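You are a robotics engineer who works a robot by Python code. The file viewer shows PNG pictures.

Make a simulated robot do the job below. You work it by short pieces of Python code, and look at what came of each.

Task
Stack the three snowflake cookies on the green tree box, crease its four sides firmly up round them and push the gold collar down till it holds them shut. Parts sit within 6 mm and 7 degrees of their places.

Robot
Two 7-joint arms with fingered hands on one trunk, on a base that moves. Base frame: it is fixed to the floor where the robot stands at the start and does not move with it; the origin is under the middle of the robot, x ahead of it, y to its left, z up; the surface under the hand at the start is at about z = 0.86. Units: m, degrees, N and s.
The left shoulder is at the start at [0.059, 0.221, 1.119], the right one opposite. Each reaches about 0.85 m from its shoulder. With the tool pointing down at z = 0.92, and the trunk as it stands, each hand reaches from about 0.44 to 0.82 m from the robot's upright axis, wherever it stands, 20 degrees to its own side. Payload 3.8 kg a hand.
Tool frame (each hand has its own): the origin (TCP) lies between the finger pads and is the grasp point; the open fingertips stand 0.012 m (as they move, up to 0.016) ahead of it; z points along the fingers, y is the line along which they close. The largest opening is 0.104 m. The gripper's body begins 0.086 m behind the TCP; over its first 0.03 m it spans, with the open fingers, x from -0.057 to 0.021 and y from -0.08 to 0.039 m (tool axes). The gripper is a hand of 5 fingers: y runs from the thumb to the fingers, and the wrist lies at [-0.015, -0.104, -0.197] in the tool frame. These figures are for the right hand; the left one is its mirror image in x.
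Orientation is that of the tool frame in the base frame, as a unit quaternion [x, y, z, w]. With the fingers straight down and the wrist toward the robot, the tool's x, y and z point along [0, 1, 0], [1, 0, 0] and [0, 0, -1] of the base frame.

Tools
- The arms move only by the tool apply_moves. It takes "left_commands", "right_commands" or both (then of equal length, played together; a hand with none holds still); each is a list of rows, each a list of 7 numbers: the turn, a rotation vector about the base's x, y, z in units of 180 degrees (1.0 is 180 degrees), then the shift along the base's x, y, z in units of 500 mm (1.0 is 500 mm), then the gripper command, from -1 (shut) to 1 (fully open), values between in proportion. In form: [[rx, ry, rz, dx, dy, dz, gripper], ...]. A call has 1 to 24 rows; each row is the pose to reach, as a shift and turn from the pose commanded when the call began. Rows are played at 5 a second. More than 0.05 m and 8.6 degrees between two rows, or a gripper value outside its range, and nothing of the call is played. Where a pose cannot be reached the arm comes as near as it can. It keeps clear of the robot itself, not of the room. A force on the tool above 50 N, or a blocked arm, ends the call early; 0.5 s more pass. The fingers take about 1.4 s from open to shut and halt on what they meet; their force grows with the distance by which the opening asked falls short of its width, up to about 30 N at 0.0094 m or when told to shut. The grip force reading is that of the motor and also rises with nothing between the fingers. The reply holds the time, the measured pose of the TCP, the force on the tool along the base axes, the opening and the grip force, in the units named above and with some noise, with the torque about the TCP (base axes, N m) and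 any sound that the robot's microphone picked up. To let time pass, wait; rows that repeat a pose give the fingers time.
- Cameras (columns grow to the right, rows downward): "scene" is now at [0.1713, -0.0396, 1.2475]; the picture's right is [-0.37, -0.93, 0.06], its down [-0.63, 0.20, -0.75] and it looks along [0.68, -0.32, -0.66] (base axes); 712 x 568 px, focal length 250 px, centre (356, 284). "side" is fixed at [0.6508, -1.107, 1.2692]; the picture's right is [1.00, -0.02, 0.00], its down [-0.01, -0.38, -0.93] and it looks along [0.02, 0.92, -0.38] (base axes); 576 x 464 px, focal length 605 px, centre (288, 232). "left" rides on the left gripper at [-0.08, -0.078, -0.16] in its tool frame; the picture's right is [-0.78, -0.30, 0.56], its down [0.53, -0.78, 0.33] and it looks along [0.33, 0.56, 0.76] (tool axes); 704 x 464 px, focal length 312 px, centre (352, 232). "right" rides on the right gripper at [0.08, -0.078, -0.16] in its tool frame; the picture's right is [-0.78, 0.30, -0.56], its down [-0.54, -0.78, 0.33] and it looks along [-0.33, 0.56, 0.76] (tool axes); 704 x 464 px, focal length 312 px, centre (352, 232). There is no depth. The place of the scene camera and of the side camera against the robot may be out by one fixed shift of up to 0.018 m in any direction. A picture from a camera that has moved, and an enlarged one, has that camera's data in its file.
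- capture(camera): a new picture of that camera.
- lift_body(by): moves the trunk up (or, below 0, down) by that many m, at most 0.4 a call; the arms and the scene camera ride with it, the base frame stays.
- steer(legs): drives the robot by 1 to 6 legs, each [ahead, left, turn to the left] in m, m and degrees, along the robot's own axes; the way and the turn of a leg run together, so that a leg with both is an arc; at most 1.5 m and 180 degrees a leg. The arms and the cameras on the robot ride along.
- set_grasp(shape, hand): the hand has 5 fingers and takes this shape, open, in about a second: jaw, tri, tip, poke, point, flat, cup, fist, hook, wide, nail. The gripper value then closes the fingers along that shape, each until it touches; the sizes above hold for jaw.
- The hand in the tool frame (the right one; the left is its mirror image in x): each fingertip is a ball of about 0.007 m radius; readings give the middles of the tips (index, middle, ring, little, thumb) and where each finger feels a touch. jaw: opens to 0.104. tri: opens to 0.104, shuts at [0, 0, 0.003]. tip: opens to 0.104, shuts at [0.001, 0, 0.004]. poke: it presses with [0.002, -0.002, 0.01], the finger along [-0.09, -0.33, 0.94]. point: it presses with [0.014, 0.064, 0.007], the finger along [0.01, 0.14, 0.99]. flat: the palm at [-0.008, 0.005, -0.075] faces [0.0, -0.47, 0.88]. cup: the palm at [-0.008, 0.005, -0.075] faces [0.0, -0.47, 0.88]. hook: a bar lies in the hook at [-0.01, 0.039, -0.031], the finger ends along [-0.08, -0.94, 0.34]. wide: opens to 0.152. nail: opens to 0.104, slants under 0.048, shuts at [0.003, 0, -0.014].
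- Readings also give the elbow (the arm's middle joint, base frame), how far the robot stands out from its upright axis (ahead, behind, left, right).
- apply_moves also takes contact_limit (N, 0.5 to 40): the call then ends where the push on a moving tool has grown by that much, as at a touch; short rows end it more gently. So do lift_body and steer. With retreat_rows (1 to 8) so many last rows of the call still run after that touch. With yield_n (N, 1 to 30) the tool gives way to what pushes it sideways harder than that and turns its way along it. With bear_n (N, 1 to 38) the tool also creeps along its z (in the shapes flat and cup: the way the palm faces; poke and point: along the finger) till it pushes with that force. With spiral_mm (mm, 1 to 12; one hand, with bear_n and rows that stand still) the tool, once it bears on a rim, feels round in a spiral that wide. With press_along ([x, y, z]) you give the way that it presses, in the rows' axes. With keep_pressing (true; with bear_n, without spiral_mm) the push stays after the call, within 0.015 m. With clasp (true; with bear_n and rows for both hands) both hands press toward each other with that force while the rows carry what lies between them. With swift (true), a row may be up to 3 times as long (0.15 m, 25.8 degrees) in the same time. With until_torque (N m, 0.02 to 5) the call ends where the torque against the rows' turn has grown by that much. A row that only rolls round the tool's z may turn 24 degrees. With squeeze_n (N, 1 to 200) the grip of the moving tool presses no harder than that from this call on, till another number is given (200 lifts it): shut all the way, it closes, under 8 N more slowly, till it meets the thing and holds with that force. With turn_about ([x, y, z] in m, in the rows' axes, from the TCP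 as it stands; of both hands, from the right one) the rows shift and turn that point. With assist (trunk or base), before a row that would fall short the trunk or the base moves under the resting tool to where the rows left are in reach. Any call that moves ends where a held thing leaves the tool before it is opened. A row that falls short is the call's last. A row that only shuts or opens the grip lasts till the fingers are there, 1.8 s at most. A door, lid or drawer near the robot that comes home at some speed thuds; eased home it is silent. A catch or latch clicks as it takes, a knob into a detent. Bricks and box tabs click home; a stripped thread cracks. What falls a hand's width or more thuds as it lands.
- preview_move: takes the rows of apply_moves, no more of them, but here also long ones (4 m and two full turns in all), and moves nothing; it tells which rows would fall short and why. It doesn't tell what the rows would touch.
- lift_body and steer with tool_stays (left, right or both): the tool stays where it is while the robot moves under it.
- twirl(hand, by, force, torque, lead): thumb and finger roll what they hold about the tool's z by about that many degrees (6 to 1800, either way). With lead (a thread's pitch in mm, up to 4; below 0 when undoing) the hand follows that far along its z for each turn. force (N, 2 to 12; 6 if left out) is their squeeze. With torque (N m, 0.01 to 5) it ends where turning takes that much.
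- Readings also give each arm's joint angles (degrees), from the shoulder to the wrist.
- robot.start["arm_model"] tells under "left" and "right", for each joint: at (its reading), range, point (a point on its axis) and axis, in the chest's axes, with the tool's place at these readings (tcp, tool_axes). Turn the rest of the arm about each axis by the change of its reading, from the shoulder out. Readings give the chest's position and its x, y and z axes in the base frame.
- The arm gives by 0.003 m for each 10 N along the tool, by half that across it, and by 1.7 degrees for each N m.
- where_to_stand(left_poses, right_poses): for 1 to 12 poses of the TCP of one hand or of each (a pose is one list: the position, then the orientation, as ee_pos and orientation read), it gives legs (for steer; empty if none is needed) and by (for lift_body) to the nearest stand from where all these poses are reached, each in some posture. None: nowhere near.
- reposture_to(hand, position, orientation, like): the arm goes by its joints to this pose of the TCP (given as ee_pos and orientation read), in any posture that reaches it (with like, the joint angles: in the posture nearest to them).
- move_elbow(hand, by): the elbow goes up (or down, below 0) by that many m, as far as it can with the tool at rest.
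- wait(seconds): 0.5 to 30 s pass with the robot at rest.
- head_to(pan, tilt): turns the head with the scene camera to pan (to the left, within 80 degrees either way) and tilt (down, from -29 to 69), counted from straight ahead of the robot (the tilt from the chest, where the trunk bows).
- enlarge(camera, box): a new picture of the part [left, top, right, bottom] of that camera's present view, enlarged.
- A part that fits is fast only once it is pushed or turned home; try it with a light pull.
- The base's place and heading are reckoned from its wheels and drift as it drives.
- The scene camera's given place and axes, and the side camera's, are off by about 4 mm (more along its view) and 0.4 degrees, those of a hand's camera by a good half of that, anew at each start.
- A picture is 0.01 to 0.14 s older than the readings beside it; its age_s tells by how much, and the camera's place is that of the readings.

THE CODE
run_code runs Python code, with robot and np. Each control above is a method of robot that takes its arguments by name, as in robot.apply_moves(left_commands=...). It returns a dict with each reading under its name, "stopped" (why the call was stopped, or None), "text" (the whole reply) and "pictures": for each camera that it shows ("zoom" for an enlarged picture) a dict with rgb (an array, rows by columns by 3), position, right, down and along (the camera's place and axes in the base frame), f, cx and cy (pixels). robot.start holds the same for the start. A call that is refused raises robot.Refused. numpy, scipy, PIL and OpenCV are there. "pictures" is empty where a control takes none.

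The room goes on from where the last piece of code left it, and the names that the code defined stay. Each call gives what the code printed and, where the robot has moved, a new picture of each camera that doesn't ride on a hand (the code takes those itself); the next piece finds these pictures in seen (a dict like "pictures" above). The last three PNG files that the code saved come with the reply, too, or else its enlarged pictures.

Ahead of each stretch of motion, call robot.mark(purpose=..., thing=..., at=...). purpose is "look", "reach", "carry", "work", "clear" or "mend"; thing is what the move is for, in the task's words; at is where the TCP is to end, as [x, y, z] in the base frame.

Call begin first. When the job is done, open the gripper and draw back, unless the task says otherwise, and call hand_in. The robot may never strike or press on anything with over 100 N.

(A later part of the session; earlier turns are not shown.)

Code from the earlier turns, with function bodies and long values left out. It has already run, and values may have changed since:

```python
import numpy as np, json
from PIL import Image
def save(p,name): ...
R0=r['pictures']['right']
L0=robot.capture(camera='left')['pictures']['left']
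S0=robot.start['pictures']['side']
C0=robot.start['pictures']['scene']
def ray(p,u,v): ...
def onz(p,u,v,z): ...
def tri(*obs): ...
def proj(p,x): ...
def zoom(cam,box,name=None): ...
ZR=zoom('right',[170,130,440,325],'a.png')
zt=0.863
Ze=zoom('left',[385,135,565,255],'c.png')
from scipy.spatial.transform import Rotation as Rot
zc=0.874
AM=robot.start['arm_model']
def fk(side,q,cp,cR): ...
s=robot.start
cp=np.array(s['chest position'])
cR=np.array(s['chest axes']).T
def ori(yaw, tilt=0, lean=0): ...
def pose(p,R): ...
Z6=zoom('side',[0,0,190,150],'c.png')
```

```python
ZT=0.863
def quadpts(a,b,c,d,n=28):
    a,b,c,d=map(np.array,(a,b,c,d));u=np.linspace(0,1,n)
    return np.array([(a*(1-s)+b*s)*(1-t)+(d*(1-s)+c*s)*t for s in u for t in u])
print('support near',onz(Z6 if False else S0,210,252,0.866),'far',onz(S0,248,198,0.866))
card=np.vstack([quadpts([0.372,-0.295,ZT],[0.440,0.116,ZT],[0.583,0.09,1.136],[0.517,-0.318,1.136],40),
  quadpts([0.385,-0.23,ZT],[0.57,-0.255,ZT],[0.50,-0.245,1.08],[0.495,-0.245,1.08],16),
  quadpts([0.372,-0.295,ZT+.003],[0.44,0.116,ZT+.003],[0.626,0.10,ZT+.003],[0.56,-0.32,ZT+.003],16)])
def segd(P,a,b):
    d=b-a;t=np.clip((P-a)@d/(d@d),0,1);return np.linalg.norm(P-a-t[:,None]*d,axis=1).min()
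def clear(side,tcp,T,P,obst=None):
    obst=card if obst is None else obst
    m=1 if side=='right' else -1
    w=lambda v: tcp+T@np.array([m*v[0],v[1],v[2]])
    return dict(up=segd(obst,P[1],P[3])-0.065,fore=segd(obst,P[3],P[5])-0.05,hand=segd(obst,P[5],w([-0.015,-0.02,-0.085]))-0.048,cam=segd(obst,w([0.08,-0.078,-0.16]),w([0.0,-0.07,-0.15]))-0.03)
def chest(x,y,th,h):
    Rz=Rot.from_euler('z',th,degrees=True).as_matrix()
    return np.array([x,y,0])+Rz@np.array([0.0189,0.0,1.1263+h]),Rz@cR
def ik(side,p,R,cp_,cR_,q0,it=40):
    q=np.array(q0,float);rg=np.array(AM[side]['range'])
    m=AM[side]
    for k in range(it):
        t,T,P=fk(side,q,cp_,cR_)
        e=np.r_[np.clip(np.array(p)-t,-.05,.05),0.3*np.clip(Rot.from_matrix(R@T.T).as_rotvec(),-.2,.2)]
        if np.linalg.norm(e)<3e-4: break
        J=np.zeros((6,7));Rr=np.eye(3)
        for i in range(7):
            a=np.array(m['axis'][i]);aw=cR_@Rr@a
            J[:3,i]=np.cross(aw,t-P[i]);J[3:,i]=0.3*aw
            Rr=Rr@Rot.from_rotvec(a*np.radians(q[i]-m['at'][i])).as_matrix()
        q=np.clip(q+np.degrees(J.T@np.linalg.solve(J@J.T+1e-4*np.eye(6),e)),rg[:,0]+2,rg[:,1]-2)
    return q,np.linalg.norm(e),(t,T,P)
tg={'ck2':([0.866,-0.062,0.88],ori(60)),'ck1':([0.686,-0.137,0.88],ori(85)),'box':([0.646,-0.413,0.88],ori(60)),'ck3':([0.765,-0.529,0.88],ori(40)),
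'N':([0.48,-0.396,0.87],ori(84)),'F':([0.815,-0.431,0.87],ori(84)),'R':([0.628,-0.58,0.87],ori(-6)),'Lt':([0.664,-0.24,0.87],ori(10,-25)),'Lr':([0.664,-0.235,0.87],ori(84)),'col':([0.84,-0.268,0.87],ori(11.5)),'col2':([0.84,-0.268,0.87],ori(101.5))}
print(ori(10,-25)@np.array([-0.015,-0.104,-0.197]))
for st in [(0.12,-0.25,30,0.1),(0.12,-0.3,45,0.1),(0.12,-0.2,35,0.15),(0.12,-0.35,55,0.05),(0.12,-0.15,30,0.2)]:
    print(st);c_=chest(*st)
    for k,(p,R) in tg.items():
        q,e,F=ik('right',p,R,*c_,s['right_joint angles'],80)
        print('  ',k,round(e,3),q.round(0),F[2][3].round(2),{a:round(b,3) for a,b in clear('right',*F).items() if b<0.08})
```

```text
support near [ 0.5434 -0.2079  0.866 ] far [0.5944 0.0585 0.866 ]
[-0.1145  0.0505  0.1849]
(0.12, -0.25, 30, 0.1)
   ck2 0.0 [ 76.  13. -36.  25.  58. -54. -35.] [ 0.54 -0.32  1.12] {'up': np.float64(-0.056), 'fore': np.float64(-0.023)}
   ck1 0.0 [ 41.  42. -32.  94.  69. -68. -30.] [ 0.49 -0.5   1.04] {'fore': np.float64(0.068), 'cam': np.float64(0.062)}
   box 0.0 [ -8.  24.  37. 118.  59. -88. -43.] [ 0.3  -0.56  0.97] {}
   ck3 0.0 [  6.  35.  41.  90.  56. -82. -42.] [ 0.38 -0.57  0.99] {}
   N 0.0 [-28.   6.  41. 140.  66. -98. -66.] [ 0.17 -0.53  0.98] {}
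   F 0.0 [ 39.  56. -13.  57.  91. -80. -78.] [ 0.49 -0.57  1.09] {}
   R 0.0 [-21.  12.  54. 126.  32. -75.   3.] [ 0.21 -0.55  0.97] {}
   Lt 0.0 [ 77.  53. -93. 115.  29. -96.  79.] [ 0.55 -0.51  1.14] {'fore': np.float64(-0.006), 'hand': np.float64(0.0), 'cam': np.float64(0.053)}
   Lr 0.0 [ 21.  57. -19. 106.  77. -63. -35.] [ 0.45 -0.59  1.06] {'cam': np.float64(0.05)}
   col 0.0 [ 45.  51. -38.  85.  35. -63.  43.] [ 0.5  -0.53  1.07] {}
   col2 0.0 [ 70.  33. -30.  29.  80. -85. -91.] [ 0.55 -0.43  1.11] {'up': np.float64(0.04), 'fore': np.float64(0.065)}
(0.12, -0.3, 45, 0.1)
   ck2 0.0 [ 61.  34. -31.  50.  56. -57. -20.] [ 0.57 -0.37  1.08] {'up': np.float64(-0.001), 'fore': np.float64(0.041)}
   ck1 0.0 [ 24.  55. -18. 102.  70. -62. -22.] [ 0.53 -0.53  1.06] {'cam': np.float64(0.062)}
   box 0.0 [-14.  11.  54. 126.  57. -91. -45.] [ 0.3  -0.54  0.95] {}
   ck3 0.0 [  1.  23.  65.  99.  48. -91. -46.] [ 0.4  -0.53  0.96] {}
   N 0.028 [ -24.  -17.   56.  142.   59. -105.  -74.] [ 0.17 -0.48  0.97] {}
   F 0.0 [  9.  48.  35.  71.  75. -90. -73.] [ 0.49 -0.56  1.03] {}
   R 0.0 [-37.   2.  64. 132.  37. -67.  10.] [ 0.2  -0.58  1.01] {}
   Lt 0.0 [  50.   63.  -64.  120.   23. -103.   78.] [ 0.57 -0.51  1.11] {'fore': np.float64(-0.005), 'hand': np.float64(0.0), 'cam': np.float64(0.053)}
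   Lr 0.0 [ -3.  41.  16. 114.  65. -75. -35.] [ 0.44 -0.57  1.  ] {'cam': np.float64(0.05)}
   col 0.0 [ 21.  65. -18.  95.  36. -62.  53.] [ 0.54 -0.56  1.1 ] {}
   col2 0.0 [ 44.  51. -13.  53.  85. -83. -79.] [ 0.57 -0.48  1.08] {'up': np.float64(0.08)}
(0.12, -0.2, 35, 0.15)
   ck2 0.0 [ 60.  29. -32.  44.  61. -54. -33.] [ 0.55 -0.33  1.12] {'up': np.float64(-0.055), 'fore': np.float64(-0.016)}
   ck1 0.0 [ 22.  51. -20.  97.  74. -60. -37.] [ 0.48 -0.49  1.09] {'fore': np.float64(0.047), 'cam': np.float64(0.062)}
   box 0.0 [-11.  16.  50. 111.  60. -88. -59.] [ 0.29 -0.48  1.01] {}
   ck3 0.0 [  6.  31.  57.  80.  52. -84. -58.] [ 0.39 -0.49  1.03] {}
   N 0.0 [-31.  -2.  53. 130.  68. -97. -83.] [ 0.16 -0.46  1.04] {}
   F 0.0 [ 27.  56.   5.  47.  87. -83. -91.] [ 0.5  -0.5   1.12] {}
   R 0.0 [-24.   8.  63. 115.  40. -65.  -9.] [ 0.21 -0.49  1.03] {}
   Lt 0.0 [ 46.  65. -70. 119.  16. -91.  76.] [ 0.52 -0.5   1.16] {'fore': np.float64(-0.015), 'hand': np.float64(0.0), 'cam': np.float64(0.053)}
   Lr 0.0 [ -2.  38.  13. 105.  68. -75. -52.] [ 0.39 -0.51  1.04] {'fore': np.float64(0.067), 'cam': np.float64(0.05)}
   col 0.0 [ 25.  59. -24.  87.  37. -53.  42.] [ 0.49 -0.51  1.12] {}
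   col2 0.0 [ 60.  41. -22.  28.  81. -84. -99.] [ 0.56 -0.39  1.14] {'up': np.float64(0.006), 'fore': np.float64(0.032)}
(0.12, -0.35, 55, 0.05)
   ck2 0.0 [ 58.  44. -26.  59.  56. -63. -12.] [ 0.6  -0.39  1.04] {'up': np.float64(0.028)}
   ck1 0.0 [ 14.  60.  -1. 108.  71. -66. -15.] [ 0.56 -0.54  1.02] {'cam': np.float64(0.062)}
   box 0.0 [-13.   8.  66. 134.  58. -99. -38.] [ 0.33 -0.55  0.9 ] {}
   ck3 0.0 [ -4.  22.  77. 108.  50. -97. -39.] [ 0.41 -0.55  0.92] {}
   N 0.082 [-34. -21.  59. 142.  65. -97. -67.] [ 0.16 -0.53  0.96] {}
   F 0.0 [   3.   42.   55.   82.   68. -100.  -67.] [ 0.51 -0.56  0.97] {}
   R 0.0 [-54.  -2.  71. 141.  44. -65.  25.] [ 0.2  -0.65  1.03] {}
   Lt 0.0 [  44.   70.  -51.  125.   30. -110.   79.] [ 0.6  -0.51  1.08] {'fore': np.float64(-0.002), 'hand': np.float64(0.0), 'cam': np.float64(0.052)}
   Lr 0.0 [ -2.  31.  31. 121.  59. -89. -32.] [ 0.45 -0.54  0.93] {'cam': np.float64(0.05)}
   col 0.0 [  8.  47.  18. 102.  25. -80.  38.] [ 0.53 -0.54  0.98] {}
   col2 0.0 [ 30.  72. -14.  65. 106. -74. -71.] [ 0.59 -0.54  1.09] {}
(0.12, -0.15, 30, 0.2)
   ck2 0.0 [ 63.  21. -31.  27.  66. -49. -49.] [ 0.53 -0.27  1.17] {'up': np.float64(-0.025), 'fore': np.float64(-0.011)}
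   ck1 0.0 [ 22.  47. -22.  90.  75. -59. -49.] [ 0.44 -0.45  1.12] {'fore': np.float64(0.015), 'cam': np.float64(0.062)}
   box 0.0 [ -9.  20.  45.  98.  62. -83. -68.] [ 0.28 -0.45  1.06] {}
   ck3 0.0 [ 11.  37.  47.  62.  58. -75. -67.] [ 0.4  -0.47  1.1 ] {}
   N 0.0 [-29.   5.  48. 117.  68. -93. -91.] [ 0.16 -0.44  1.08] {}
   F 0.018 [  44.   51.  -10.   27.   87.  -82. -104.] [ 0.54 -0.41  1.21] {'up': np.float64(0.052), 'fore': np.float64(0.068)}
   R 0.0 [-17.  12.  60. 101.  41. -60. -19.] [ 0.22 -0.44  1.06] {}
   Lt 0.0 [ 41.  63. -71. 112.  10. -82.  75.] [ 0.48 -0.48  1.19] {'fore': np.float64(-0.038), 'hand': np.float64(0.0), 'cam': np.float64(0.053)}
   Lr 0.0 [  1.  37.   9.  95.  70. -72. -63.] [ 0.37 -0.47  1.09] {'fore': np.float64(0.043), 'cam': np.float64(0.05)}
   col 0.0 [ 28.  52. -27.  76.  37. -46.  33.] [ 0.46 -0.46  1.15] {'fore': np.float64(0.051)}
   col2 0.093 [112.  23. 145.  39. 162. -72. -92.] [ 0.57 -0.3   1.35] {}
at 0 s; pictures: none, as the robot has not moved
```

```python
L1=np.linalg.norm(np.array(AM['right']['point'][3])-AM['right']['point'][1]);L2=np.linalg.norm(np.array(AM['right']['point'][5])-AM['right']['point'][3]);print(L1,L2)
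def swiv(S,W,ang,side='right'):
    d=np.linalg.norm(W-S);u=(W-S)/d
    if d>0.615: return None
    a=(L1**2-L2**2+d*d)/(2*d);r=np.sqrt(max(L1**2-a*a,0))
    o=np.cross(u,[0,0,1.]);o/=np.linalg.norm(o);up=np.cross(o,u)
    if side=='left':o=-o
    return S+u*a+r*(o*np.cos(np.radians(ang))+up*np.sin(np.radians(ang)))
res=[]
import itertools
for x,y,th,h in itertools.product([0.10,0.13],[-0.25,-0.3,-0.34],[40,50,60,70],[0.05,0.12,0.2]):
    if np.hypot(x-0.372,y+0.576)<0.355: continue
    c,Rc=chest(x,y,th,h);S=c+Rc@np.array(AM['right']['point'][1])
    for yaw,tilt in [(45,0),(60,0),(75,0),(85,-20),(100,-30),(20,15)]:
        R=ori(yaw,tilt);W=np.array([0.866,-0.062,0.88])+R@np.array([-0.015,-0.104,-0.197])
        cl=[]
        for ang in (-45,-20,0,20):
            E=swiv(S,W,ang)
            if E is None: break
            cl.append(min(segd(card,S,E)-0.06,segd(card,E,W)-0.05))
        else: res.append((min(cl),x,y,th,h,yaw,tilt,np.round(cl,3),round(np.linalg.norm(W-S),3)))
res.sort(key=lambda r:-r[0])
for r in res[:25]: print(r)
print()
for r in [r for r in res if r[6]==0][:12]: print(r)
```

```text
0.29347221333543655 0.32931715716008475
(np.float64(0.04513072263330947), 0.13, -0.3, 40, 0.05, 100, -30, array([0.045, 0.058, 0.058, 0.054]), np.float64(0.557))
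(np.float64(0.04188466051961123), 0.1, -0.34, 50, 0.05, 100, -30, array([0.042, 0.055, 0.054, 0.05 ]), np.float64(0.568))
(np.float64(0.03710633868636984), 0.13, -0.3, 40, 0.05, 20, 15, array([0.037, 0.05 , 0.05 , 0.047]), np.float64(0.557))
(np.float64(0.035544638428491454), 0.13, -0.3, 50, 0.05, 100, -30, array([0.036, 0.05 , 0.051, 0.048]), np.float64(0.524))
(np.float64(0.03341435054442317), 0.1, -0.34, 50, 0.05, 20, 15, array([0.033, 0.046, 0.045, 0.042]), np.float64(0.568))
(np.float64(0.03241618566890177), 0.1, -0.34, 60, 0.05, 100, -30, array([0.032, 0.047, 0.048, 0.045]), np.float64(0.54))
(np.float64(0.03220788123948094), 0.13, -0.3, 40, 0.05, 85, -20, array([0.032, 0.045, 0.045, 0.042]), np.float64(0.567))
(np.float64(0.03162145388752087), 0.13, -0.3, 40, 0.12, 100, -30, array([0.032, 0.045, 0.053, 0.059]), np.float64(0.575))
(np.float64(0.030124807397769945), 0.13, -0.3, 50, 0.12, 100, -30, array([0.03 , 0.045, 0.054, 0.064]), np.float64(0.543))
(np.float64(0.029547210893101958), 0.1, -0.34, 40, 0.05, 100, -30, array([0.03 , 0.039, 0.037, 0.031]), np.float64(0.601))
(np.float64(0.029006911965031232), 0.13, -0.3, 50, 0.05, 20, 15, array([0.029, 0.043, 0.044, 0.043]), np.float64(0.523))
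(np.float64(0.027457053597304118), 0.1, -0.34, 50, 0.05, 85, -20, array([0.027, 0.04 , 0.039, 0.036]), np.float64(0.578))
(np.float64(0.02626806437170419), 0.1, -0.3, 40, 0.05, 100, -30, array([0.026, 0.039, 0.038, 0.033]), np.float64(0.583))
(np.float64(0.02609349531568629), 0.1, -0.3, 50, 0.05, 100, -30, array([0.026, 0.041, 0.042, 0.038]), np.float64(0.551))
(np.float64(0.02559960394495389), 0.13, -0.3, 50, 0.05, 85, -20, array([0.026, 0.039, 0.041, 0.04 ]), np.float64(0.533))
(np.float64(0.025500506312100157), 0.1, -0.34, 60, 0.05, 20, 15, array([0.026, 0.04 , 0.041, 0.039]), np.float64(0.539))
(np.float64(0.02493010830601873), 0.1, -0.34, 50, 0.12, 100, -30, array([0.025, 0.037, 0.045, 0.051]), np.float64(0.586))
(np.float64(0.024049112217205112), 0.1, -0.34, 60, 0.12, 100, -30, array([0.024, 0.038, 0.048, 0.057]), np.float64(0.558))
(np.float64(0.02350218906765328), 0.13, -0.3, 40, 0.12, 20, 15, array([0.024, 0.037, 0.046, 0.055]), np.float64(0.574))
(np.float64(0.0232998163605318), 0.13, -0.3, 50, 0.12, 20, 15, array([0.023, 0.038, 0.049, 0.06 ]), np.float64(0.541))
(np.float64(0.02286108528537159), 0.13, -0.3, 40, 0.05, 45, 0, array([0.023, 0.035, 0.035, 0.034]), np.float64(0.572))
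(np.float64(0.022183949394256164), 0.13, -0.25, 40, 0.05, 100, -30, array([0.022, 0.038, 0.039, 0.037]), np.float64(0.536))
(np.float64(0.021350782240828148), 0.1, -0.34, 60, 0.05, 85, -20, array([0.021, 0.036, 0.036, 0.035]), np.float64(0.549))
(np.float64(0.01897831629619655), 0.1, -0.3, 50, 0.05, 20, 15, array([0.019, 0.034, 0.035, 0.033]), np.float64(0.55))
(np.float64(0.018783464811819528), 0.13, -0.3, 50, 0.12, 85, -20, array([0.019, 0.034, 0.046, 0.058]), np.float64(0.551))

(np.float64(0.02286108528537159), 0.13, -0.3, 40, 0.05, 45, 0, array([0.023, 0.035, 0.035, 0.034]), np.float64(0.572))
(np.float64(0.018546847852902934), 0.13, -0.3, 50, 0.05, 45, 0, array([0.019, 0.032, 0.033, 0.034]), np.float64(0.538))
(np.float64(0.018343217802826897), 0.13, -0.3, 40, 0.05, 60, 0, array([0.018, 0.029, 0.029, 0.028]), np.float64(0.586))
(np.float64(0.017075556384450755), 0.1, -0.34, 50, 0.05, 45, 0, array([0.017, 0.028, 0.028, 0.026]), np.float64(0.583))
(np.float64(0.016586327182992883), 0.13, -0.3, 50, 0.05, 60, 0, array([0.017, 0.03 , 0.031, 0.032]), np.float64(0.553))
(np.float64(0.013487142199857527), 0.1, -0.34, 60, 0.05, 45, 0, array([0.013, 0.027, 0.028, 0.028]), np.float64(0.553))
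(np.float64(0.010571371088985426), 0.13, -0.3, 50, 0.12, 45, 0, array([0.011, 0.027, 0.041, 0.054]), np.float64(0.554))
(np.float64(0.010214444957754629), 0.1, -0.34, 60, 0.05, 60, 0, array([0.01 , 0.023, 0.024, 0.024]), np.float64(0.569))
(np.float64(0.010089003319894665), 0.1, -0.34, 50, 0.05, 60, 0, array([0.01 , 0.02 , 0.019, 0.018]), np.float64(0.597))
(np.float64(0.008327895213548861), 0.13, -0.3, 50, 0.05, 75, 0, array([0.008, 0.02 , 0.021, 0.022]), np.float64(0.574))
(np.float64(0.006592237608294166), 0.13, -0.3, 50, 0.12, 60, 0, array([0.007, 0.024, 0.038, 0.05 ]), np.float64(0.569))
(np.float64(0.005866557999310532), 0.13, -0.3, 40, 0.12, 45, 0, array([0.006, 0.021, 0.032, 0.043]), np.float64(0.587))
at 0 s; pictures: none, as the robot has not moved
```

```python
def show(r,side='right'):
    for k in ['stopped','t',side+'_ee_pos',side+'_orientation',side+'_contact_force',side+'_wrist_torque',side+'_gripper_width',side+'_gripper_force',side+'_joint angles',side+'_elbow']:
        print(k,r.get(k),end='; ')
    print()
robot.mark(purpose='reach',thing='snowflake cookie',at=[0.431,-0.413,1.265])
r=robot.lift_body(by=0.1); print(r['text'])
last=r
```

```text
t: 1.8
left_ee_pos: [0.5961, -0.0152, 1.2194]
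left_orientation: [0.707, 0.707, -0.003, -0.001]
left_contact_force: [-0.1, -0.9, -0.3]
left_wrist_torque: [0.01, 0.02, -0.02]
left_gripper_width: 0.1035
left_gripper_force: 0.1
left_shape: jaw
left_fingertips: [[-0.0056, 0.0578, 0.0026], [0.0104, 0.0591, 0.0046], [0.0282, 0.0597, -0.0006], [0.0428, 0.0567, -0.0192], [-0.0002, -0.0594, 0.0013]]
left_joint angles: [87.3, -0.7, -41.6, 68.1, 29.7, -104.8, 40.0]
left_elbow: [0.3196, 0.1984, 1.2152]
right_ee_pos: [0.4302, -0.4133, 1.2645]
right_orientation: [0.707, 0.707, 0.0, -0.002]
right_contact_force: [0.5, -0.3, 0.0]
right_wrist_torque: [0.01, 0.0, 0.02]
right_gripper_width: 0.1039
right_gripper_force: 0.1
right_shape: jaw
right_fingertips: [[0.0062, 0.0581, 0.0031], [-0.0111, 0.0589, 0.0039], [-0.0281, 0.0594, 0.0001], [-0.0427, 0.0577, -0.0189], [0.0009, -0.0585, 0.0011]]
right_joint angles: [64.4, 68.1, -9.2, 103.2, 73.3, -109.6, 16.6]
right_elbow: [0.1422, -0.4883, 1.197]
trunk travel left (down, up): [-0.3, 0.156]
robot x, y, heading: [0.0017, -0.005, 0.4]
stands out: [0.673, 0.316, 0.3, 0.562]
chest position: [-0.0102, -0.0006, 1.2291]
chest axes: [[0.9978, 0.0, -0.0664], [0.0, 1.0, 0.0003], [0.0664, -0.0003, 0.9978]]
head pan, tilt: [-21.9, 32.3]
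at 2 s; pictures: scene, side
```

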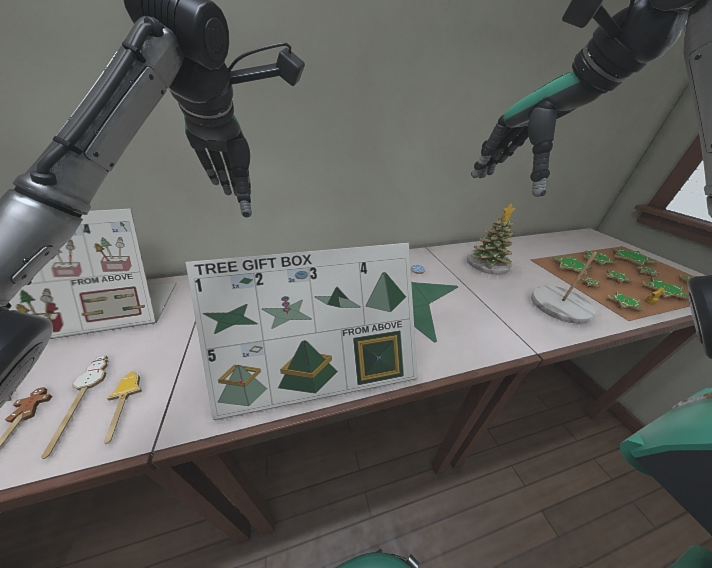

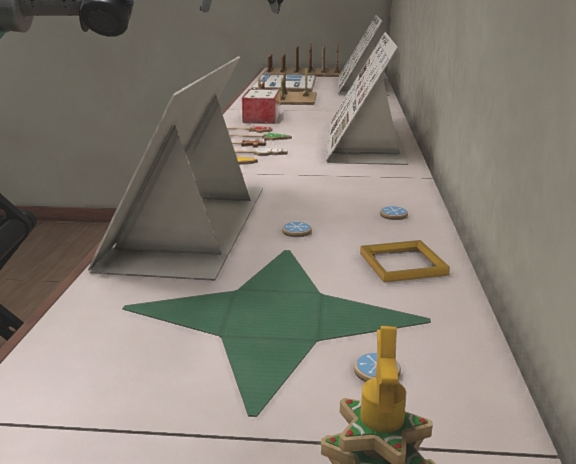

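```python
C1=seen['scene']
print('leg',onz(C1,436,472,0),onz(C1,446,473,0),onz(C1,458,463,0))
print('base outline',[onz(C1,u,v,0.22).round(3) for u,v in [(335,567),(375,551),(410,554),(418,567)]])
print('edge',onz(C1,152,453,ZT),onz(C1,537,355,ZT),onz(C1,400,388,ZT), 'apron',onz(C1,400,399,0.82))
print('ck3',tri((C1,418,268),(ZR,490,169)))
print('pole',tri((C1,595,252),(C0,646,198)),onz(C1,564,299,0.878))
R1=robot.capture(camera='right')['pictures']['right'];save(R1,'a.png')
L1p=robot.capture(camera='left')['pictures']['left'];save(L1p,'b.png')
cR1=np.array(last['chest axes']).T
def chest(x,y,th,h=0):
    Rz=Rot.from_euler('z',th,degrees=True).as_matrix()
    return np.array([x,y,0])+Rz@np.array([-0.012,0.0,1.229+h]),Rz@cR1
for st in [(0.12,-0.35,55),(0.13,-0.36,60),(0.14,-0.37,60),(0.14,-0.37,70)]:
    c,Rc=chest(*st);S=c+Rc@np.array(AM['right']['point'][1]);print(st,S)
    for nm,p,yaw in [('ck2',[0.866,-0.062,0.88],45),('ck2',[0.866,-0.062,0.88],60),('ck1',[0.686,-0.137,0.88],85),('box',[0.646,-0.413,0.88],75),('ck3',[0.765,-0.529,0.88],60)]:
        R=ori(yaw);W=np.array(p)+R@np.array([-0.015,-0.104,-0.197]);o=[]
        for ang in (-60,-40,-20,0,20):
            E=swiv(S,W,ang)
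            if E is not None:o.append((round(float(min(segd(card,S,E)-0.05,segd(card,E,W)-0.045,np.linalg.norm(card-E,axis=1).min()-0.075)),3),round(float(E[2]),2)))
        print('  ',nm,yaw,round(np.linalg.norm(W-S),3),o)
```

```text
leg [ 0.3715 -0.5709  0.    ] [ 0.3514 -0.6116  0.    ] [ 0.3628 -0.6903  0.    ]
base outline [array([ 0.244, -0.048,  0.22 ]), array([ 0.229, -0.176,  0.22 ]), array([ 0.182, -0.276,  0.22 ]), array([ 0.15 , -0.284,  0.22 ])]
edge [0.4225 0.2117 0.863 ] [ 0.3287 -0.6257  0.863 ] [ 0.3742 -0.2562  0.863 ] apron [ 0.3714 -0.2609  0.82  ]
ck3 (array([ 0.7092, -0.5063,  0.9246]), [0.0045, 0.0045])
pole (array([ 0.4307, -0.846 ,  1.0648]), [0.001, 0.001]) [ 0.4475 -0.8937  0.878 ]
(0.12, -0.35, 55) [ 0.3168 -0.4542  1.2265]
   ck2 45 0.595 [(-0.002, 1.08), (0.013, 1.1), (0.022, 1.13), (0.031, 1.16), (0.038, 1.19)]
   ck2 60 0.608 [(-0.009, 1.1), (0.002, 1.11), (0.012, 1.13), (0.02, 1.16), (0.026, 1.18)]
   ck1 85 0.456 [(0.076, 0.99), (0.091, 1.03), (0.096, 1.09), (0.098, 1.16), (0.098, 1.23)]
   box 75 0.356 [(0.188, 0.97), (0.193, 1.02), (0.193, 1.09), (0.193, 1.16), (0.193, 1.24)]
   ck3 60 0.468 [(0.196, 0.99), (0.207, 1.03), (0.208, 1.09), (0.208, 1.16), (0.208, 1.23)]
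(0.13, -0.36, 60) [ 0.3352 -0.4467  1.2265]
   ck2 45 0.576 [(0.021, 1.06), (0.04, 1.08), (0.05, 1.12), (0.059, 1.16), (0.067, 1.2)]
   ck2 60 0.589 [(0.019, 1.07), (0.035, 1.09), (0.046, 1.12), (0.055, 1.16), (0.061, 1.19)]
   ck1 85 0.438 [(0.081, 0.98), (0.096, 1.03), (0.101, 1.09), (0.104, 1.16), (0.105, 1.23)]
   box 75 0.341 [(0.186, 0.96), (0.19, 1.02), (0.19, 1.09), (0.19, 1.17), (0.19, 1.25)]
   ck3 60 0.455 [(0.182, 0.99), (0.19, 1.03), (0.19, 1.09), (0.19, 1.16), (0.19, 1.23)]
(0.14, -0.37, 60) [ 0.3452 -0.4567  1.2265]
   ck2 45 0.573 [(0.031, 1.06), (0.049, 1.08), (0.06, 1.12), (0.068, 1.16), (0.075, 1.2)]
   ck2 60 0.585 [(0.03, 1.07), (0.046, 1.09), (0.057, 1.12), (0.065, 1.16), (0.071, 1.19)]
   ck1 85 0.434 [(0.086, 0.98), (0.101, 1.03), (0.106, 1.09), (0.109, 1.16), (0.11, 1.23)]
   box 75 0.33 [(0.188, 0.96), (0.189, 1.02), (0.189, 1.09), (0.189, 1.17), (0.189, 1.25)]
   ck3 60 0.443 [(0.184, 0.98), (0.189, 1.03), (0.189, 1.09), (0.189, 1.16), (0.189, 1.23)]
(0.14, -0.37, 70) [ 0.3571 -0.4197  1.2265]
   ck2 45 0.544 [(0.026, 1.03), (0.044, 1.06), (0.055, 1.11), (0.065, 1.16), (0.074, 1.21)]
   ck2 60 0.558 [(0.024, 1.04), (0.042, 1.07), (0.053, 1.11), (0.064, 1.16), (0.072, 1.2)]
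   ck1 85 0.407 [(0.082, 0.97), (0.098, 1.02), (0.104, 1.09), (0.108, 1.16), (0.11, 1.24)]
   box 75 0.329 [(0.159, 0.96), (0.16, 1.02), (0.16, 1.09), (0.16, 1.17), (0.16, 1.25)]
   ck3 60 0.449 [(0.152, 0.98), (0.16, 1.03), (0.16, 1.09), (0.16, 1.16), (0.16, 1.23)]
at 2 s; pictures: a.png, b.png
```

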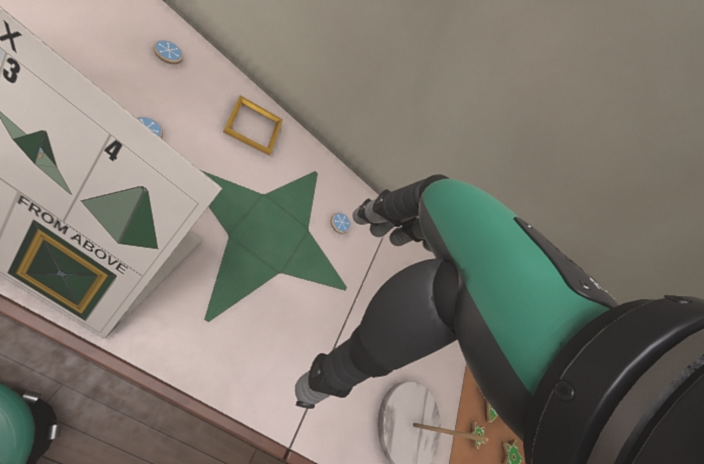

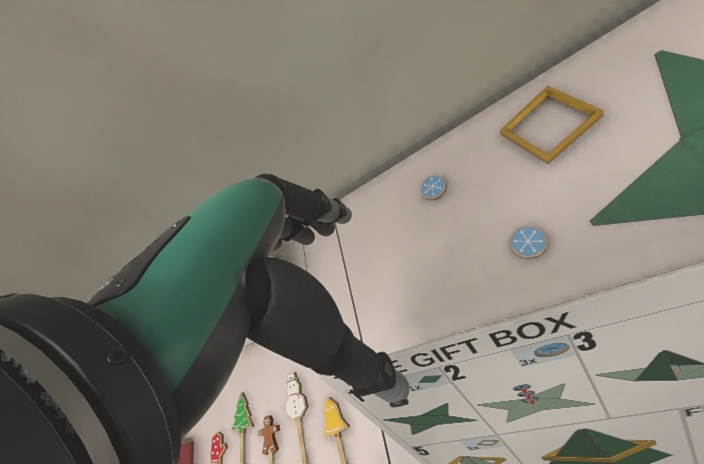

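```python
def leg_to(cur,goal):
    dth=goal[2]-cur[2];a=np.radians(dth)
    d=np.array(goal[:2])-np.array(cur[:2]);ang=-np.radians(cur[2])-a/2
    k=1 if abs(a)<1e-6 else 2*np.sin(a/2)/a
    v=np.array([[np.cos(ang),-np.sin(ang)],[np.sin(ang),np.cos(ang)]])@d/k
    return [float(v[0]),float(v[1]),float(dth)]
leg=leg_to(last['robot x, y, heading'],[0.135,-0.355,62]);print(leg)
robot.mark(purpose='reach',thing='snowflake cookie',at=[0.70,-0.17,1.265])
r=robot.steer(legs=[leg]);print(r['text']);last=r
```

```text
[-0.07064288129124886, -0.38679186430014345, 61.6]
t: 5.1
left_ee_pos: [0.4122, 0.1819, 1.2212]
left_orientation: [0.22, 0.976, -0.002, 0.0]
left_contact_force: [0.0, 0.2, 0.1]
left_wrist_torque: [0.0, -0.01, 0.01]
left_gripper_width: 0.1035
left_gripper_force: 0.0
left_shape: jaw
left_fingertips: [[-0.0056, 0.0578, 0.0026], [0.0104, 0.0591, 0.0046], [0.0282, 0.0597, -0.0006], [0.0428, 0.0567, -0.0192], [-0.0002, -0.0594, 0.0013]]
left_joint angles: [87.5, -0.8, -41.6, 67.9, 29.7, -104.8, 40.0]
left_elbow: [0.1052, 0.028, 1.2179]
right_ee_pos: [0.7016, -0.1367, 1.2647]
right_orientation: [0.22, 0.976, -0.001, 0.0]
right_contact_force: [-0.6, -0.9, -0.3]
right_wrist_torque: [-0.01, 0.02, 0.01]
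right_gripper_width: 0.1039
right_gripper_force: 0.0
right_shape: jaw
right_fingertips: [[0.0062, 0.0581, 0.0031], [-0.0111, 0.0589, 0.0039], [-0.0281, 0.0594, 0.0001], [-0.0427, 0.0577, -0.0189], [0.0009, -0.0585, 0.0011]]
right_joint angles: [64.6, 68.1, -9.2, 103.2, 73.3, -109.7, 16.6]
right_elbow: [0.6482, -0.4304, 1.1955]
trunk travel left (down, up): [-0.3, 0.156]
robot x, y, heading: [0.1435, -0.3501, 64.5]
stands out: [0.672, 0.32, 0.343, 0.561]
chest position: [0.1389, -0.359, 1.2289]
chest axes: [[0.4283, 0.9012, -0.0659], [-0.9032, 0.4292, -0.0005], [0.0278, 0.0598, 0.9978]]
head pan, tilt: [-21.9, 32.3]
cut short: leg 1
at 5 s; pictures: scene, side
```

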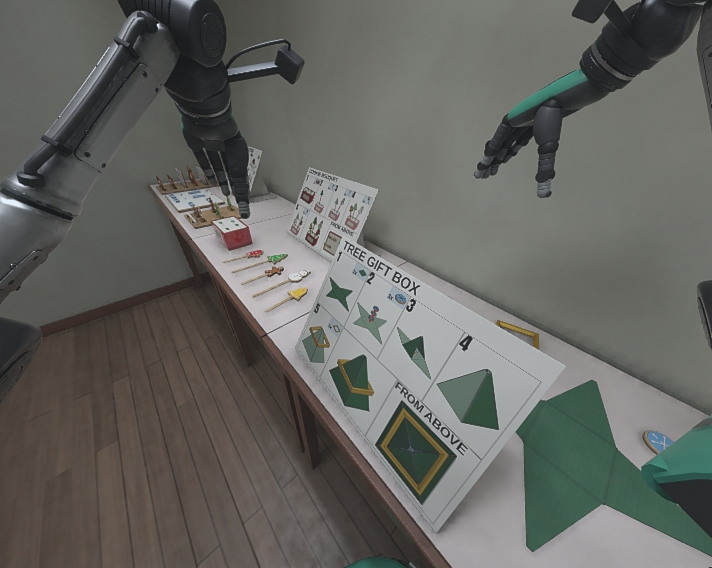

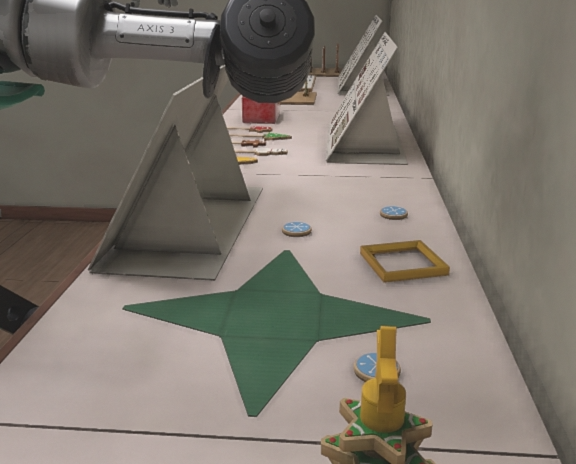

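```python
print({k:v for k,v in last.items() if k not in ('pictures','text') and not k.startswith(('left','right'))})
C2=seen['scene'];S2=seen['side']
print({a:b for a,b in S2.items() if a!='rgb'})
R2=robot.capture(camera='right')['pictures']['right'];save(R2,'a.png')
L2p=robot.capture(camera='left')['pictures']['left'];save(L2p,'b.png')
d=np.abs(S2['rgb'].astype(int)-S0['rgb'].astype(int)).max(2)
Image.fromarray(np.clip(d*4,0,255).astype(np.uint8)).save('c.png')
for nm,p in (('ck1',[0.686,-0.137,0.874]),('ck2',[0.865,-0.062,0.874]),('corner',[0.517,-0.3135,1.136]),('NR',[0.5805,-0.466,0.866]),('ck3',[0.765,-0.529,0.873])):
    print(nm,proj(R2,p),proj(C2,p),proj(L2p,p))
```

```text
{'stopped': None, 't': 5.1, 'trunk travel left (down, up)': [-0.3, 0.156], 'robot x, y, heading': [0.1435, -0.3501, 64.5], 'stands out': [0.672, 0.32, 0.343, 0.561], 'chest position': [0.1389, -0.359, 1.2289], 'chest axes': [[0.4283, 0.9012, -0.0659], [-0.9032, 0.4292, -0.0005], [0.0278, 0.0598, 0.9978]], 'head pan, tilt': [-21.9, 32.3], 'cut short': 'leg 1'}
{'position': array([ 0.6509, -1.107 ,  1.2692]), 'right': array([ 0.9998, -0.0214,  0.    ]), 'down': array([-0.0081, -0.3797, -0.9251]), 'along': array([ 0.0198,  0.9249, -0.3798]), 'f': 605.2, 'cx': 288.0, 'cy': 232.0, 'age_s': 0.076}
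ck1 [199.9206 336.8504] [440.2177 349.2724] [1082.6221  335.8636]
ck2 [304.7829 293.4357] [445.4251 302.5816] [1049.3647  111.578 ]
corner [-178.0166  752.4639] [568.3796 369.8319] [-1474.6828  -716.1192]
NR [ 47.7105 684.4287] [601.4036 509.2221] [6641.5874 3178.1954]
ck3 [234.2629 668.5334] [655.1876 442.5363] [-10629.8786  -2407.5403]
at 5 s; pictures: a.png, b.png, c.png
```

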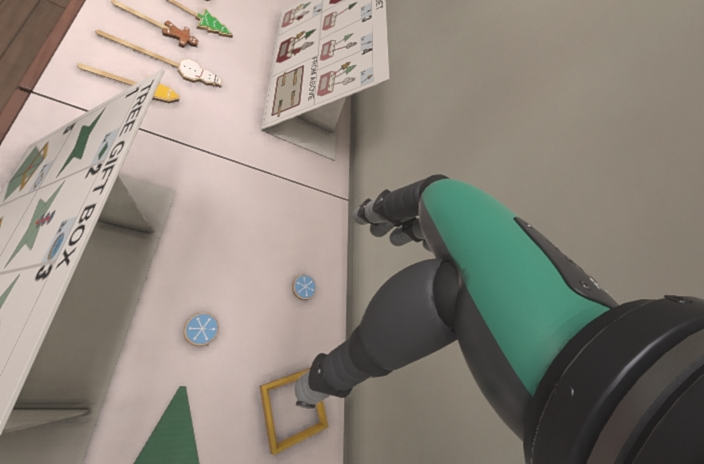

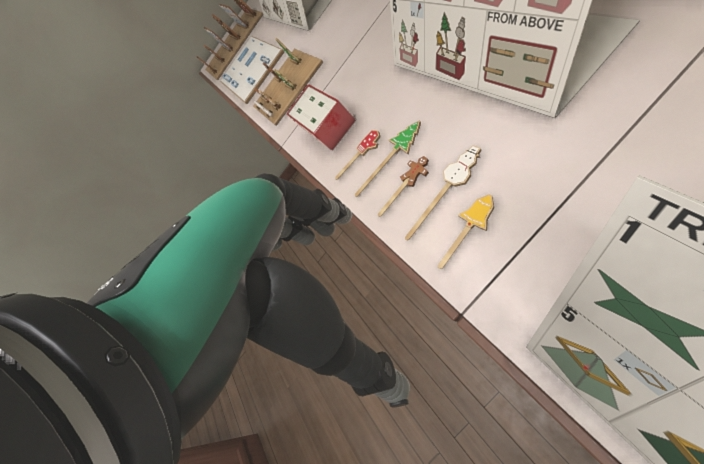

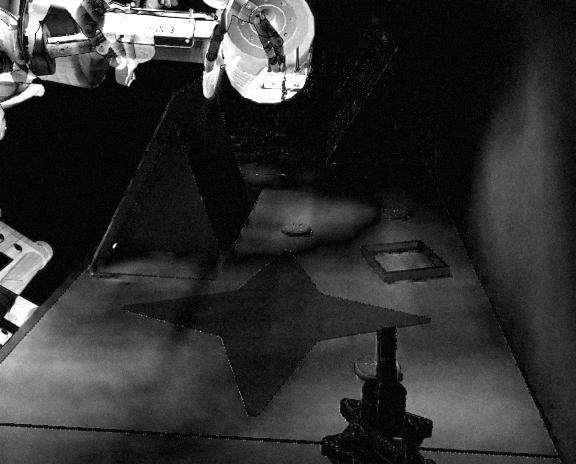

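```python
ZA=zoom('right',[150,255,360,395],'a.png')
ZB=zoom('scene',[490,355,712,565],'b.png')
print('back edge',onz(R2,349,200,ZT),onz(R2,344,440,ZT))
print('tipL',onz(R2,184,387,0.866))
print('ck1',onz(R2,201,329,0.874),'ck2',onz(R2,304,286,0.874))
print('corner',tri((C2,565,366),(S2,176,92)))
print(robot.preview_move(right_commands=[[0,0,-15/180,0.16/.5,0.085/.5,-0.2/.5,0.4],[0,0,-15/180,0.16/.5,0.085/.5,-0.385/.5,0.4]])['text'])
```

```text
back edge [0.9923 0.1752 0.863 ] [ 0.9457 -0.3213  0.863 ]
tipL [ 0.673  -0.2059  0.866 ]
ck1 [ 0.6864 -0.1253  0.874 ] ck2 [ 0.8635 -0.0475  0.874 ]
corner (array([ 0.5214, -0.3094,  1.1376]), [0.002, 0.002])
every row is in reach
right fingertips at the last pose, as now bent (base frame): [[0.895, -0.005, 0.877], [0.908, -0.015, 0.876], [0.921, -0.026, 0.88], [0.932, -0.037, 0.899], [0.824, -0.098, 0.879]]
at 5 s; pictures: scene, side, a.png, b.png
```

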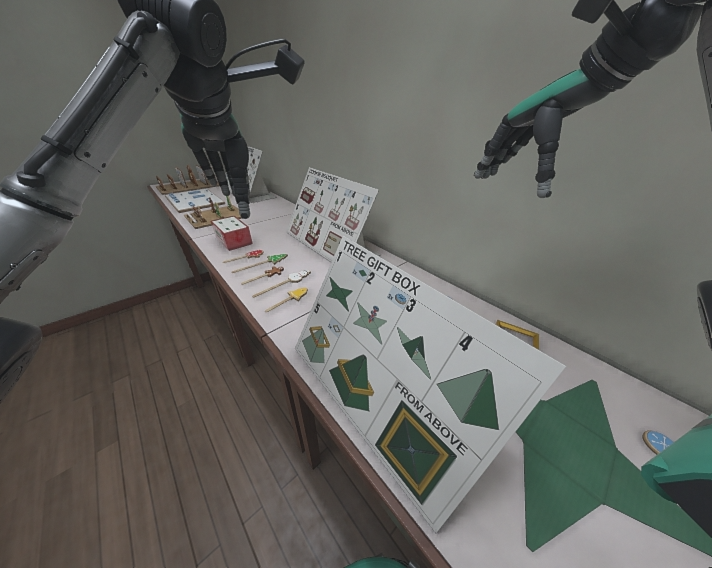

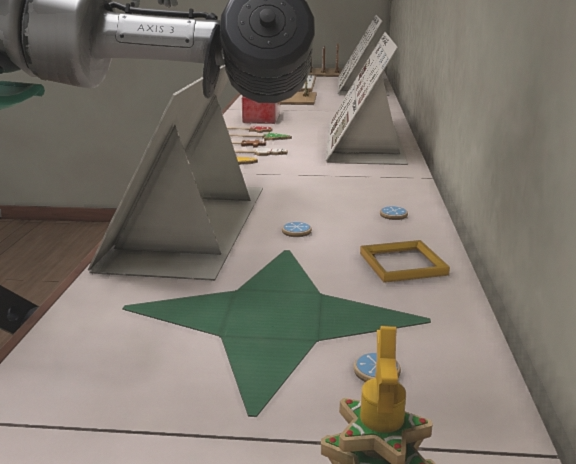

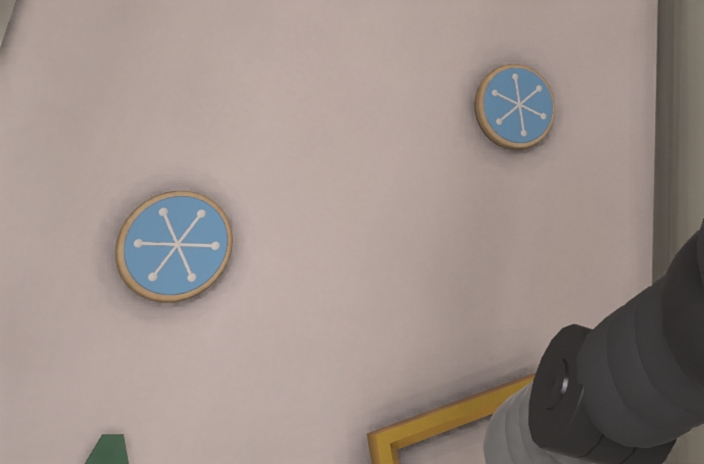

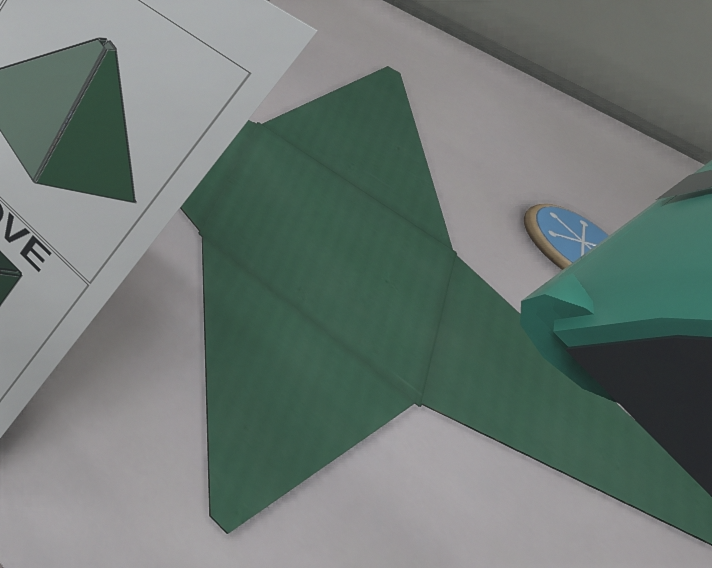

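```python
from scipy.spatial.transform import Slerp
from scipy.interpolate import PchipInterpolator
card=card+np.array([0.002,0.008,0])
def cur(side='right'):
    return np.array(last[side+'_ee_pos']),Rot.from_quat(last[side+'_orientation']).as_matrix()
G={'right':1.0,'left':1.0}
def gw(w): return float(np.clip(2*w/0.104-1,-1,1))
def mkrows(wps,side='right',step=0.035,astep=6.5,n=None,ease=True):
    p0,R0_=cur(side)
    P=[p0];V=[np.zeros(3)];Gs=[G[side]]
    for p,R,g in wps:
        P.append(np.array(p,float));V.append(V[-1] if R is None else Rot.from_matrix(R@R0_.T).as_rotvec());Gs.append(Gs[-1] if g is None else g)
    P=np.array(P);V=np.array(V);Gs=np.array(Gs)
    d=np.maximum(np.maximum(np.linalg.norm(np.diff(P,axis=0),axis=1)/step,np.degrees(np.linalg.norm(np.diff(V,axis=0),axis=1))/astep),0.05)
    sx=np.r_[0,np.cumsum(d)]
    f=PchipInterpolator(sx,np.c_[P-p0,V,Gs]) 
    if n is None: n=max(1,int(np.ceil(sx[-1]*(1.2 if ease else 1))))
    u=np.arange(1,n+1)/n
    if ease and n>2: u=0.55*u+0.45*(0.5-0.5*np.cos(np.pi*u))
    X=f(u*sx[-1])
    return [[*(x[3:6]/np.pi),*(x[:3]/0.5),float(np.clip(x[6],-1,1))] for x in X]
def armclear(side='right'):
    t,T,P=fk(side,last[side+'_joint angles'],np.array(last['chest position']),np.array(last['chest axes']).T)
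    c=clear(side,t,T,P);c['elbow']=np.linalg.norm(card-P[3],axis=1).min()-0.075
    return {a:round(float(b),3) for a,b in c.items()}
def play(rows,side='right',quiet=False,**kw):
    global last
    rows=[[float(v) for v in r_] for r_ in rows]
    r=robot.apply_moves(**{side+'_commands':rows},**kw);last=r;G[side]=rows[-1][6]
    if not quiet:
        show(r,side)
        ex={k:v for k,v in r.items() if k not in robot.start and k not in('pictures',)}
        print('  extra',ex,'clear',armclear(side))
    return r
def go(wps,side='right',step=0.035,astep=6.5,n=None,ease=True,**kw):
    return play(mkrows(wps,side,step,astep,n,ease),side,**kw)
def cap(cam,name=None):
    p=robot.capture(camera=cam)['pictures'][cam]
    if name: save(p,name)
    return p
def zat(cam,x,half,name=None,p=None):
    p=p or cap(cam);u,v=proj(p,x);H,W=p['rgb'].shape[:2];hw=half*W/H
    u=np.clip(u,hw,W-hw);v=np.clip(v,half,H-half)
    return zoom(cam,[int(u-hw),int(v-half),int(u+hw),int(v+half)],name)
for nm,c,arms in (('ck1',(178,244),[(215,245),(201,213),(163,212),(138,243),(153,277),(191,277)]),('ck2',(519,104),[(543,116),(539,88),(515,77),(495,93),(499,121),(523,133)])):
    c0=onz(ZA,*c,0.874);print(nm,c0,np.mean([np.degrees(np.arctan2(*(onz(ZA,*a,0.874)-c0)[1::-1]))%60 for a in arms]))
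robot.mark(purpose='reach',thing='snowflake cookie',at=[0.864,-0.047,0.88])
last=robot.set_grasp(shape='tri',hand='right');print(last['right_fingertips'])
go([([0.82,-0.075,1.08],ori(54),gw(0.09))])
```

```text
ck1 [ 0.6885 -0.1248  0.874 ] 57.49843881643668
ck2 [ 0.8664 -0.0481  0.874 ] 38.74533750810925
[[0.0085, 0.0579, 0.0026], [-0.0092, 0.0587, 0.0037], [-0.0252, -0.0077, -0.0515], [-0.0372, -0.0097, -0.0575], [0.0002, -0.0601, 0.002]]
stopped None; t 8.3; right_ee_pos [0.8225, -0.0745, 1.0788]; right_orientation [0.308, 0.951, 0.0, -0.002]; right_contact_force [0.2, 1.1, 0.2]; right_wrist_torque [-0.01, 0.01, 0.0]; right_gripper_width 0.0904; right_gripper_force 0.1; right_joint angles [42.9, 66.4, -14.9, 87.8, 60.2, -78.7, 13.6]; right_elbow [0.6375, -0.4409, 1.1517]; 
  extra {"right joints allow a turn about the tool's z of": [130.0, -80.0]} clear {'up': 0.066, 'fore': 0.12, 'hand': 0.214, 'cam': 0.157, 'elbow': 0.103}
at 8 s; pictures: scene, side
```

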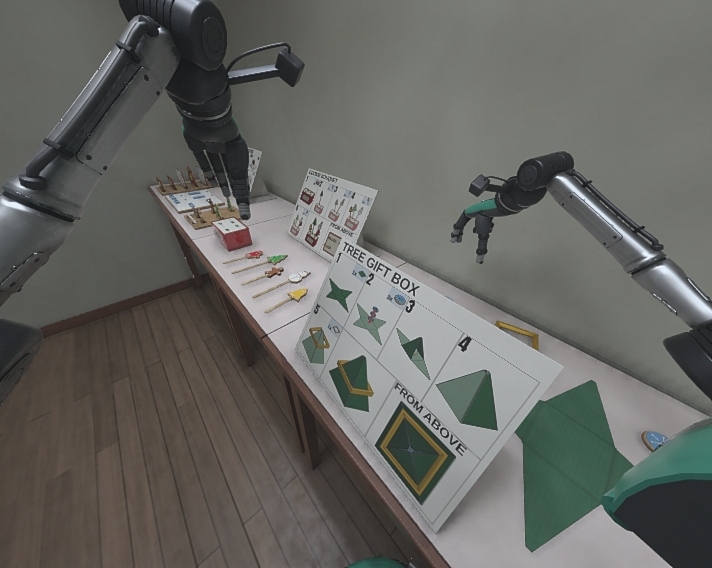

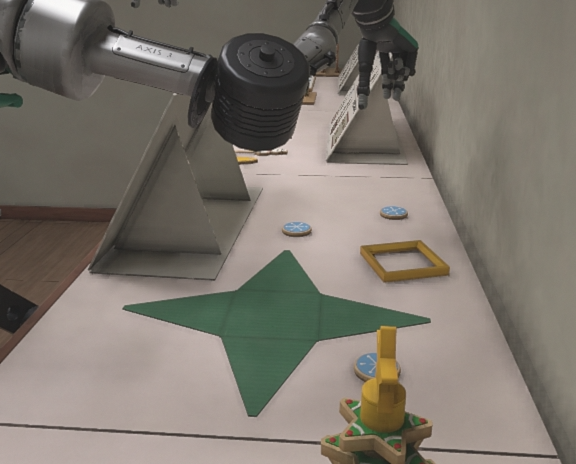

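```python
R3=cap('right')
go([([0.862,-0.050,0.96],ori(50),gw(0.075)),([0.866,-0.048,0.925],ori(50),gw(0.072))])
print(last['right_fingertips'])
R4=cap('right','a.png')
ZA2=zat('right',[0.866,-0.048,0.874],55,'b.png',R4)
```

```text
stopped None; t 10.1; right_ee_pos [0.8645, -0.0455, 0.9262]; right_orientation [0.341, 0.94, 0.001, 0.001]; right_contact_force [0.9, 0.5, 0.6]; right_wrist_torque [-0.06, 0.0, 0.0]; right_gripper_width 0.073; right_gripper_force 0.1; right_joint angles [39.6, 55.7, -22.4, 69.9, 51.2, -59.8, 11.2]; right_elbow [0.6222, -0.4032, 1.1003]; 
  extra {"right joints allow a turn about the tool's z of": [90.0, -50.0]} clear {'up': 0.038, 'fore': 0.094, 'hand': 0.21, 'cam': 0.166, 'elbow': 0.071}
[[0.0093, 0.0433, 0.0042], [-0.0085, 0.0431, 0.0041], [-0.0246, -0.0074, -0.0552], [-0.0354, -0.0083, -0.0634], [0.0002, -0.0434, 0.0037]]
at 10 s; pictures: scene, side, a.png, b.png
```

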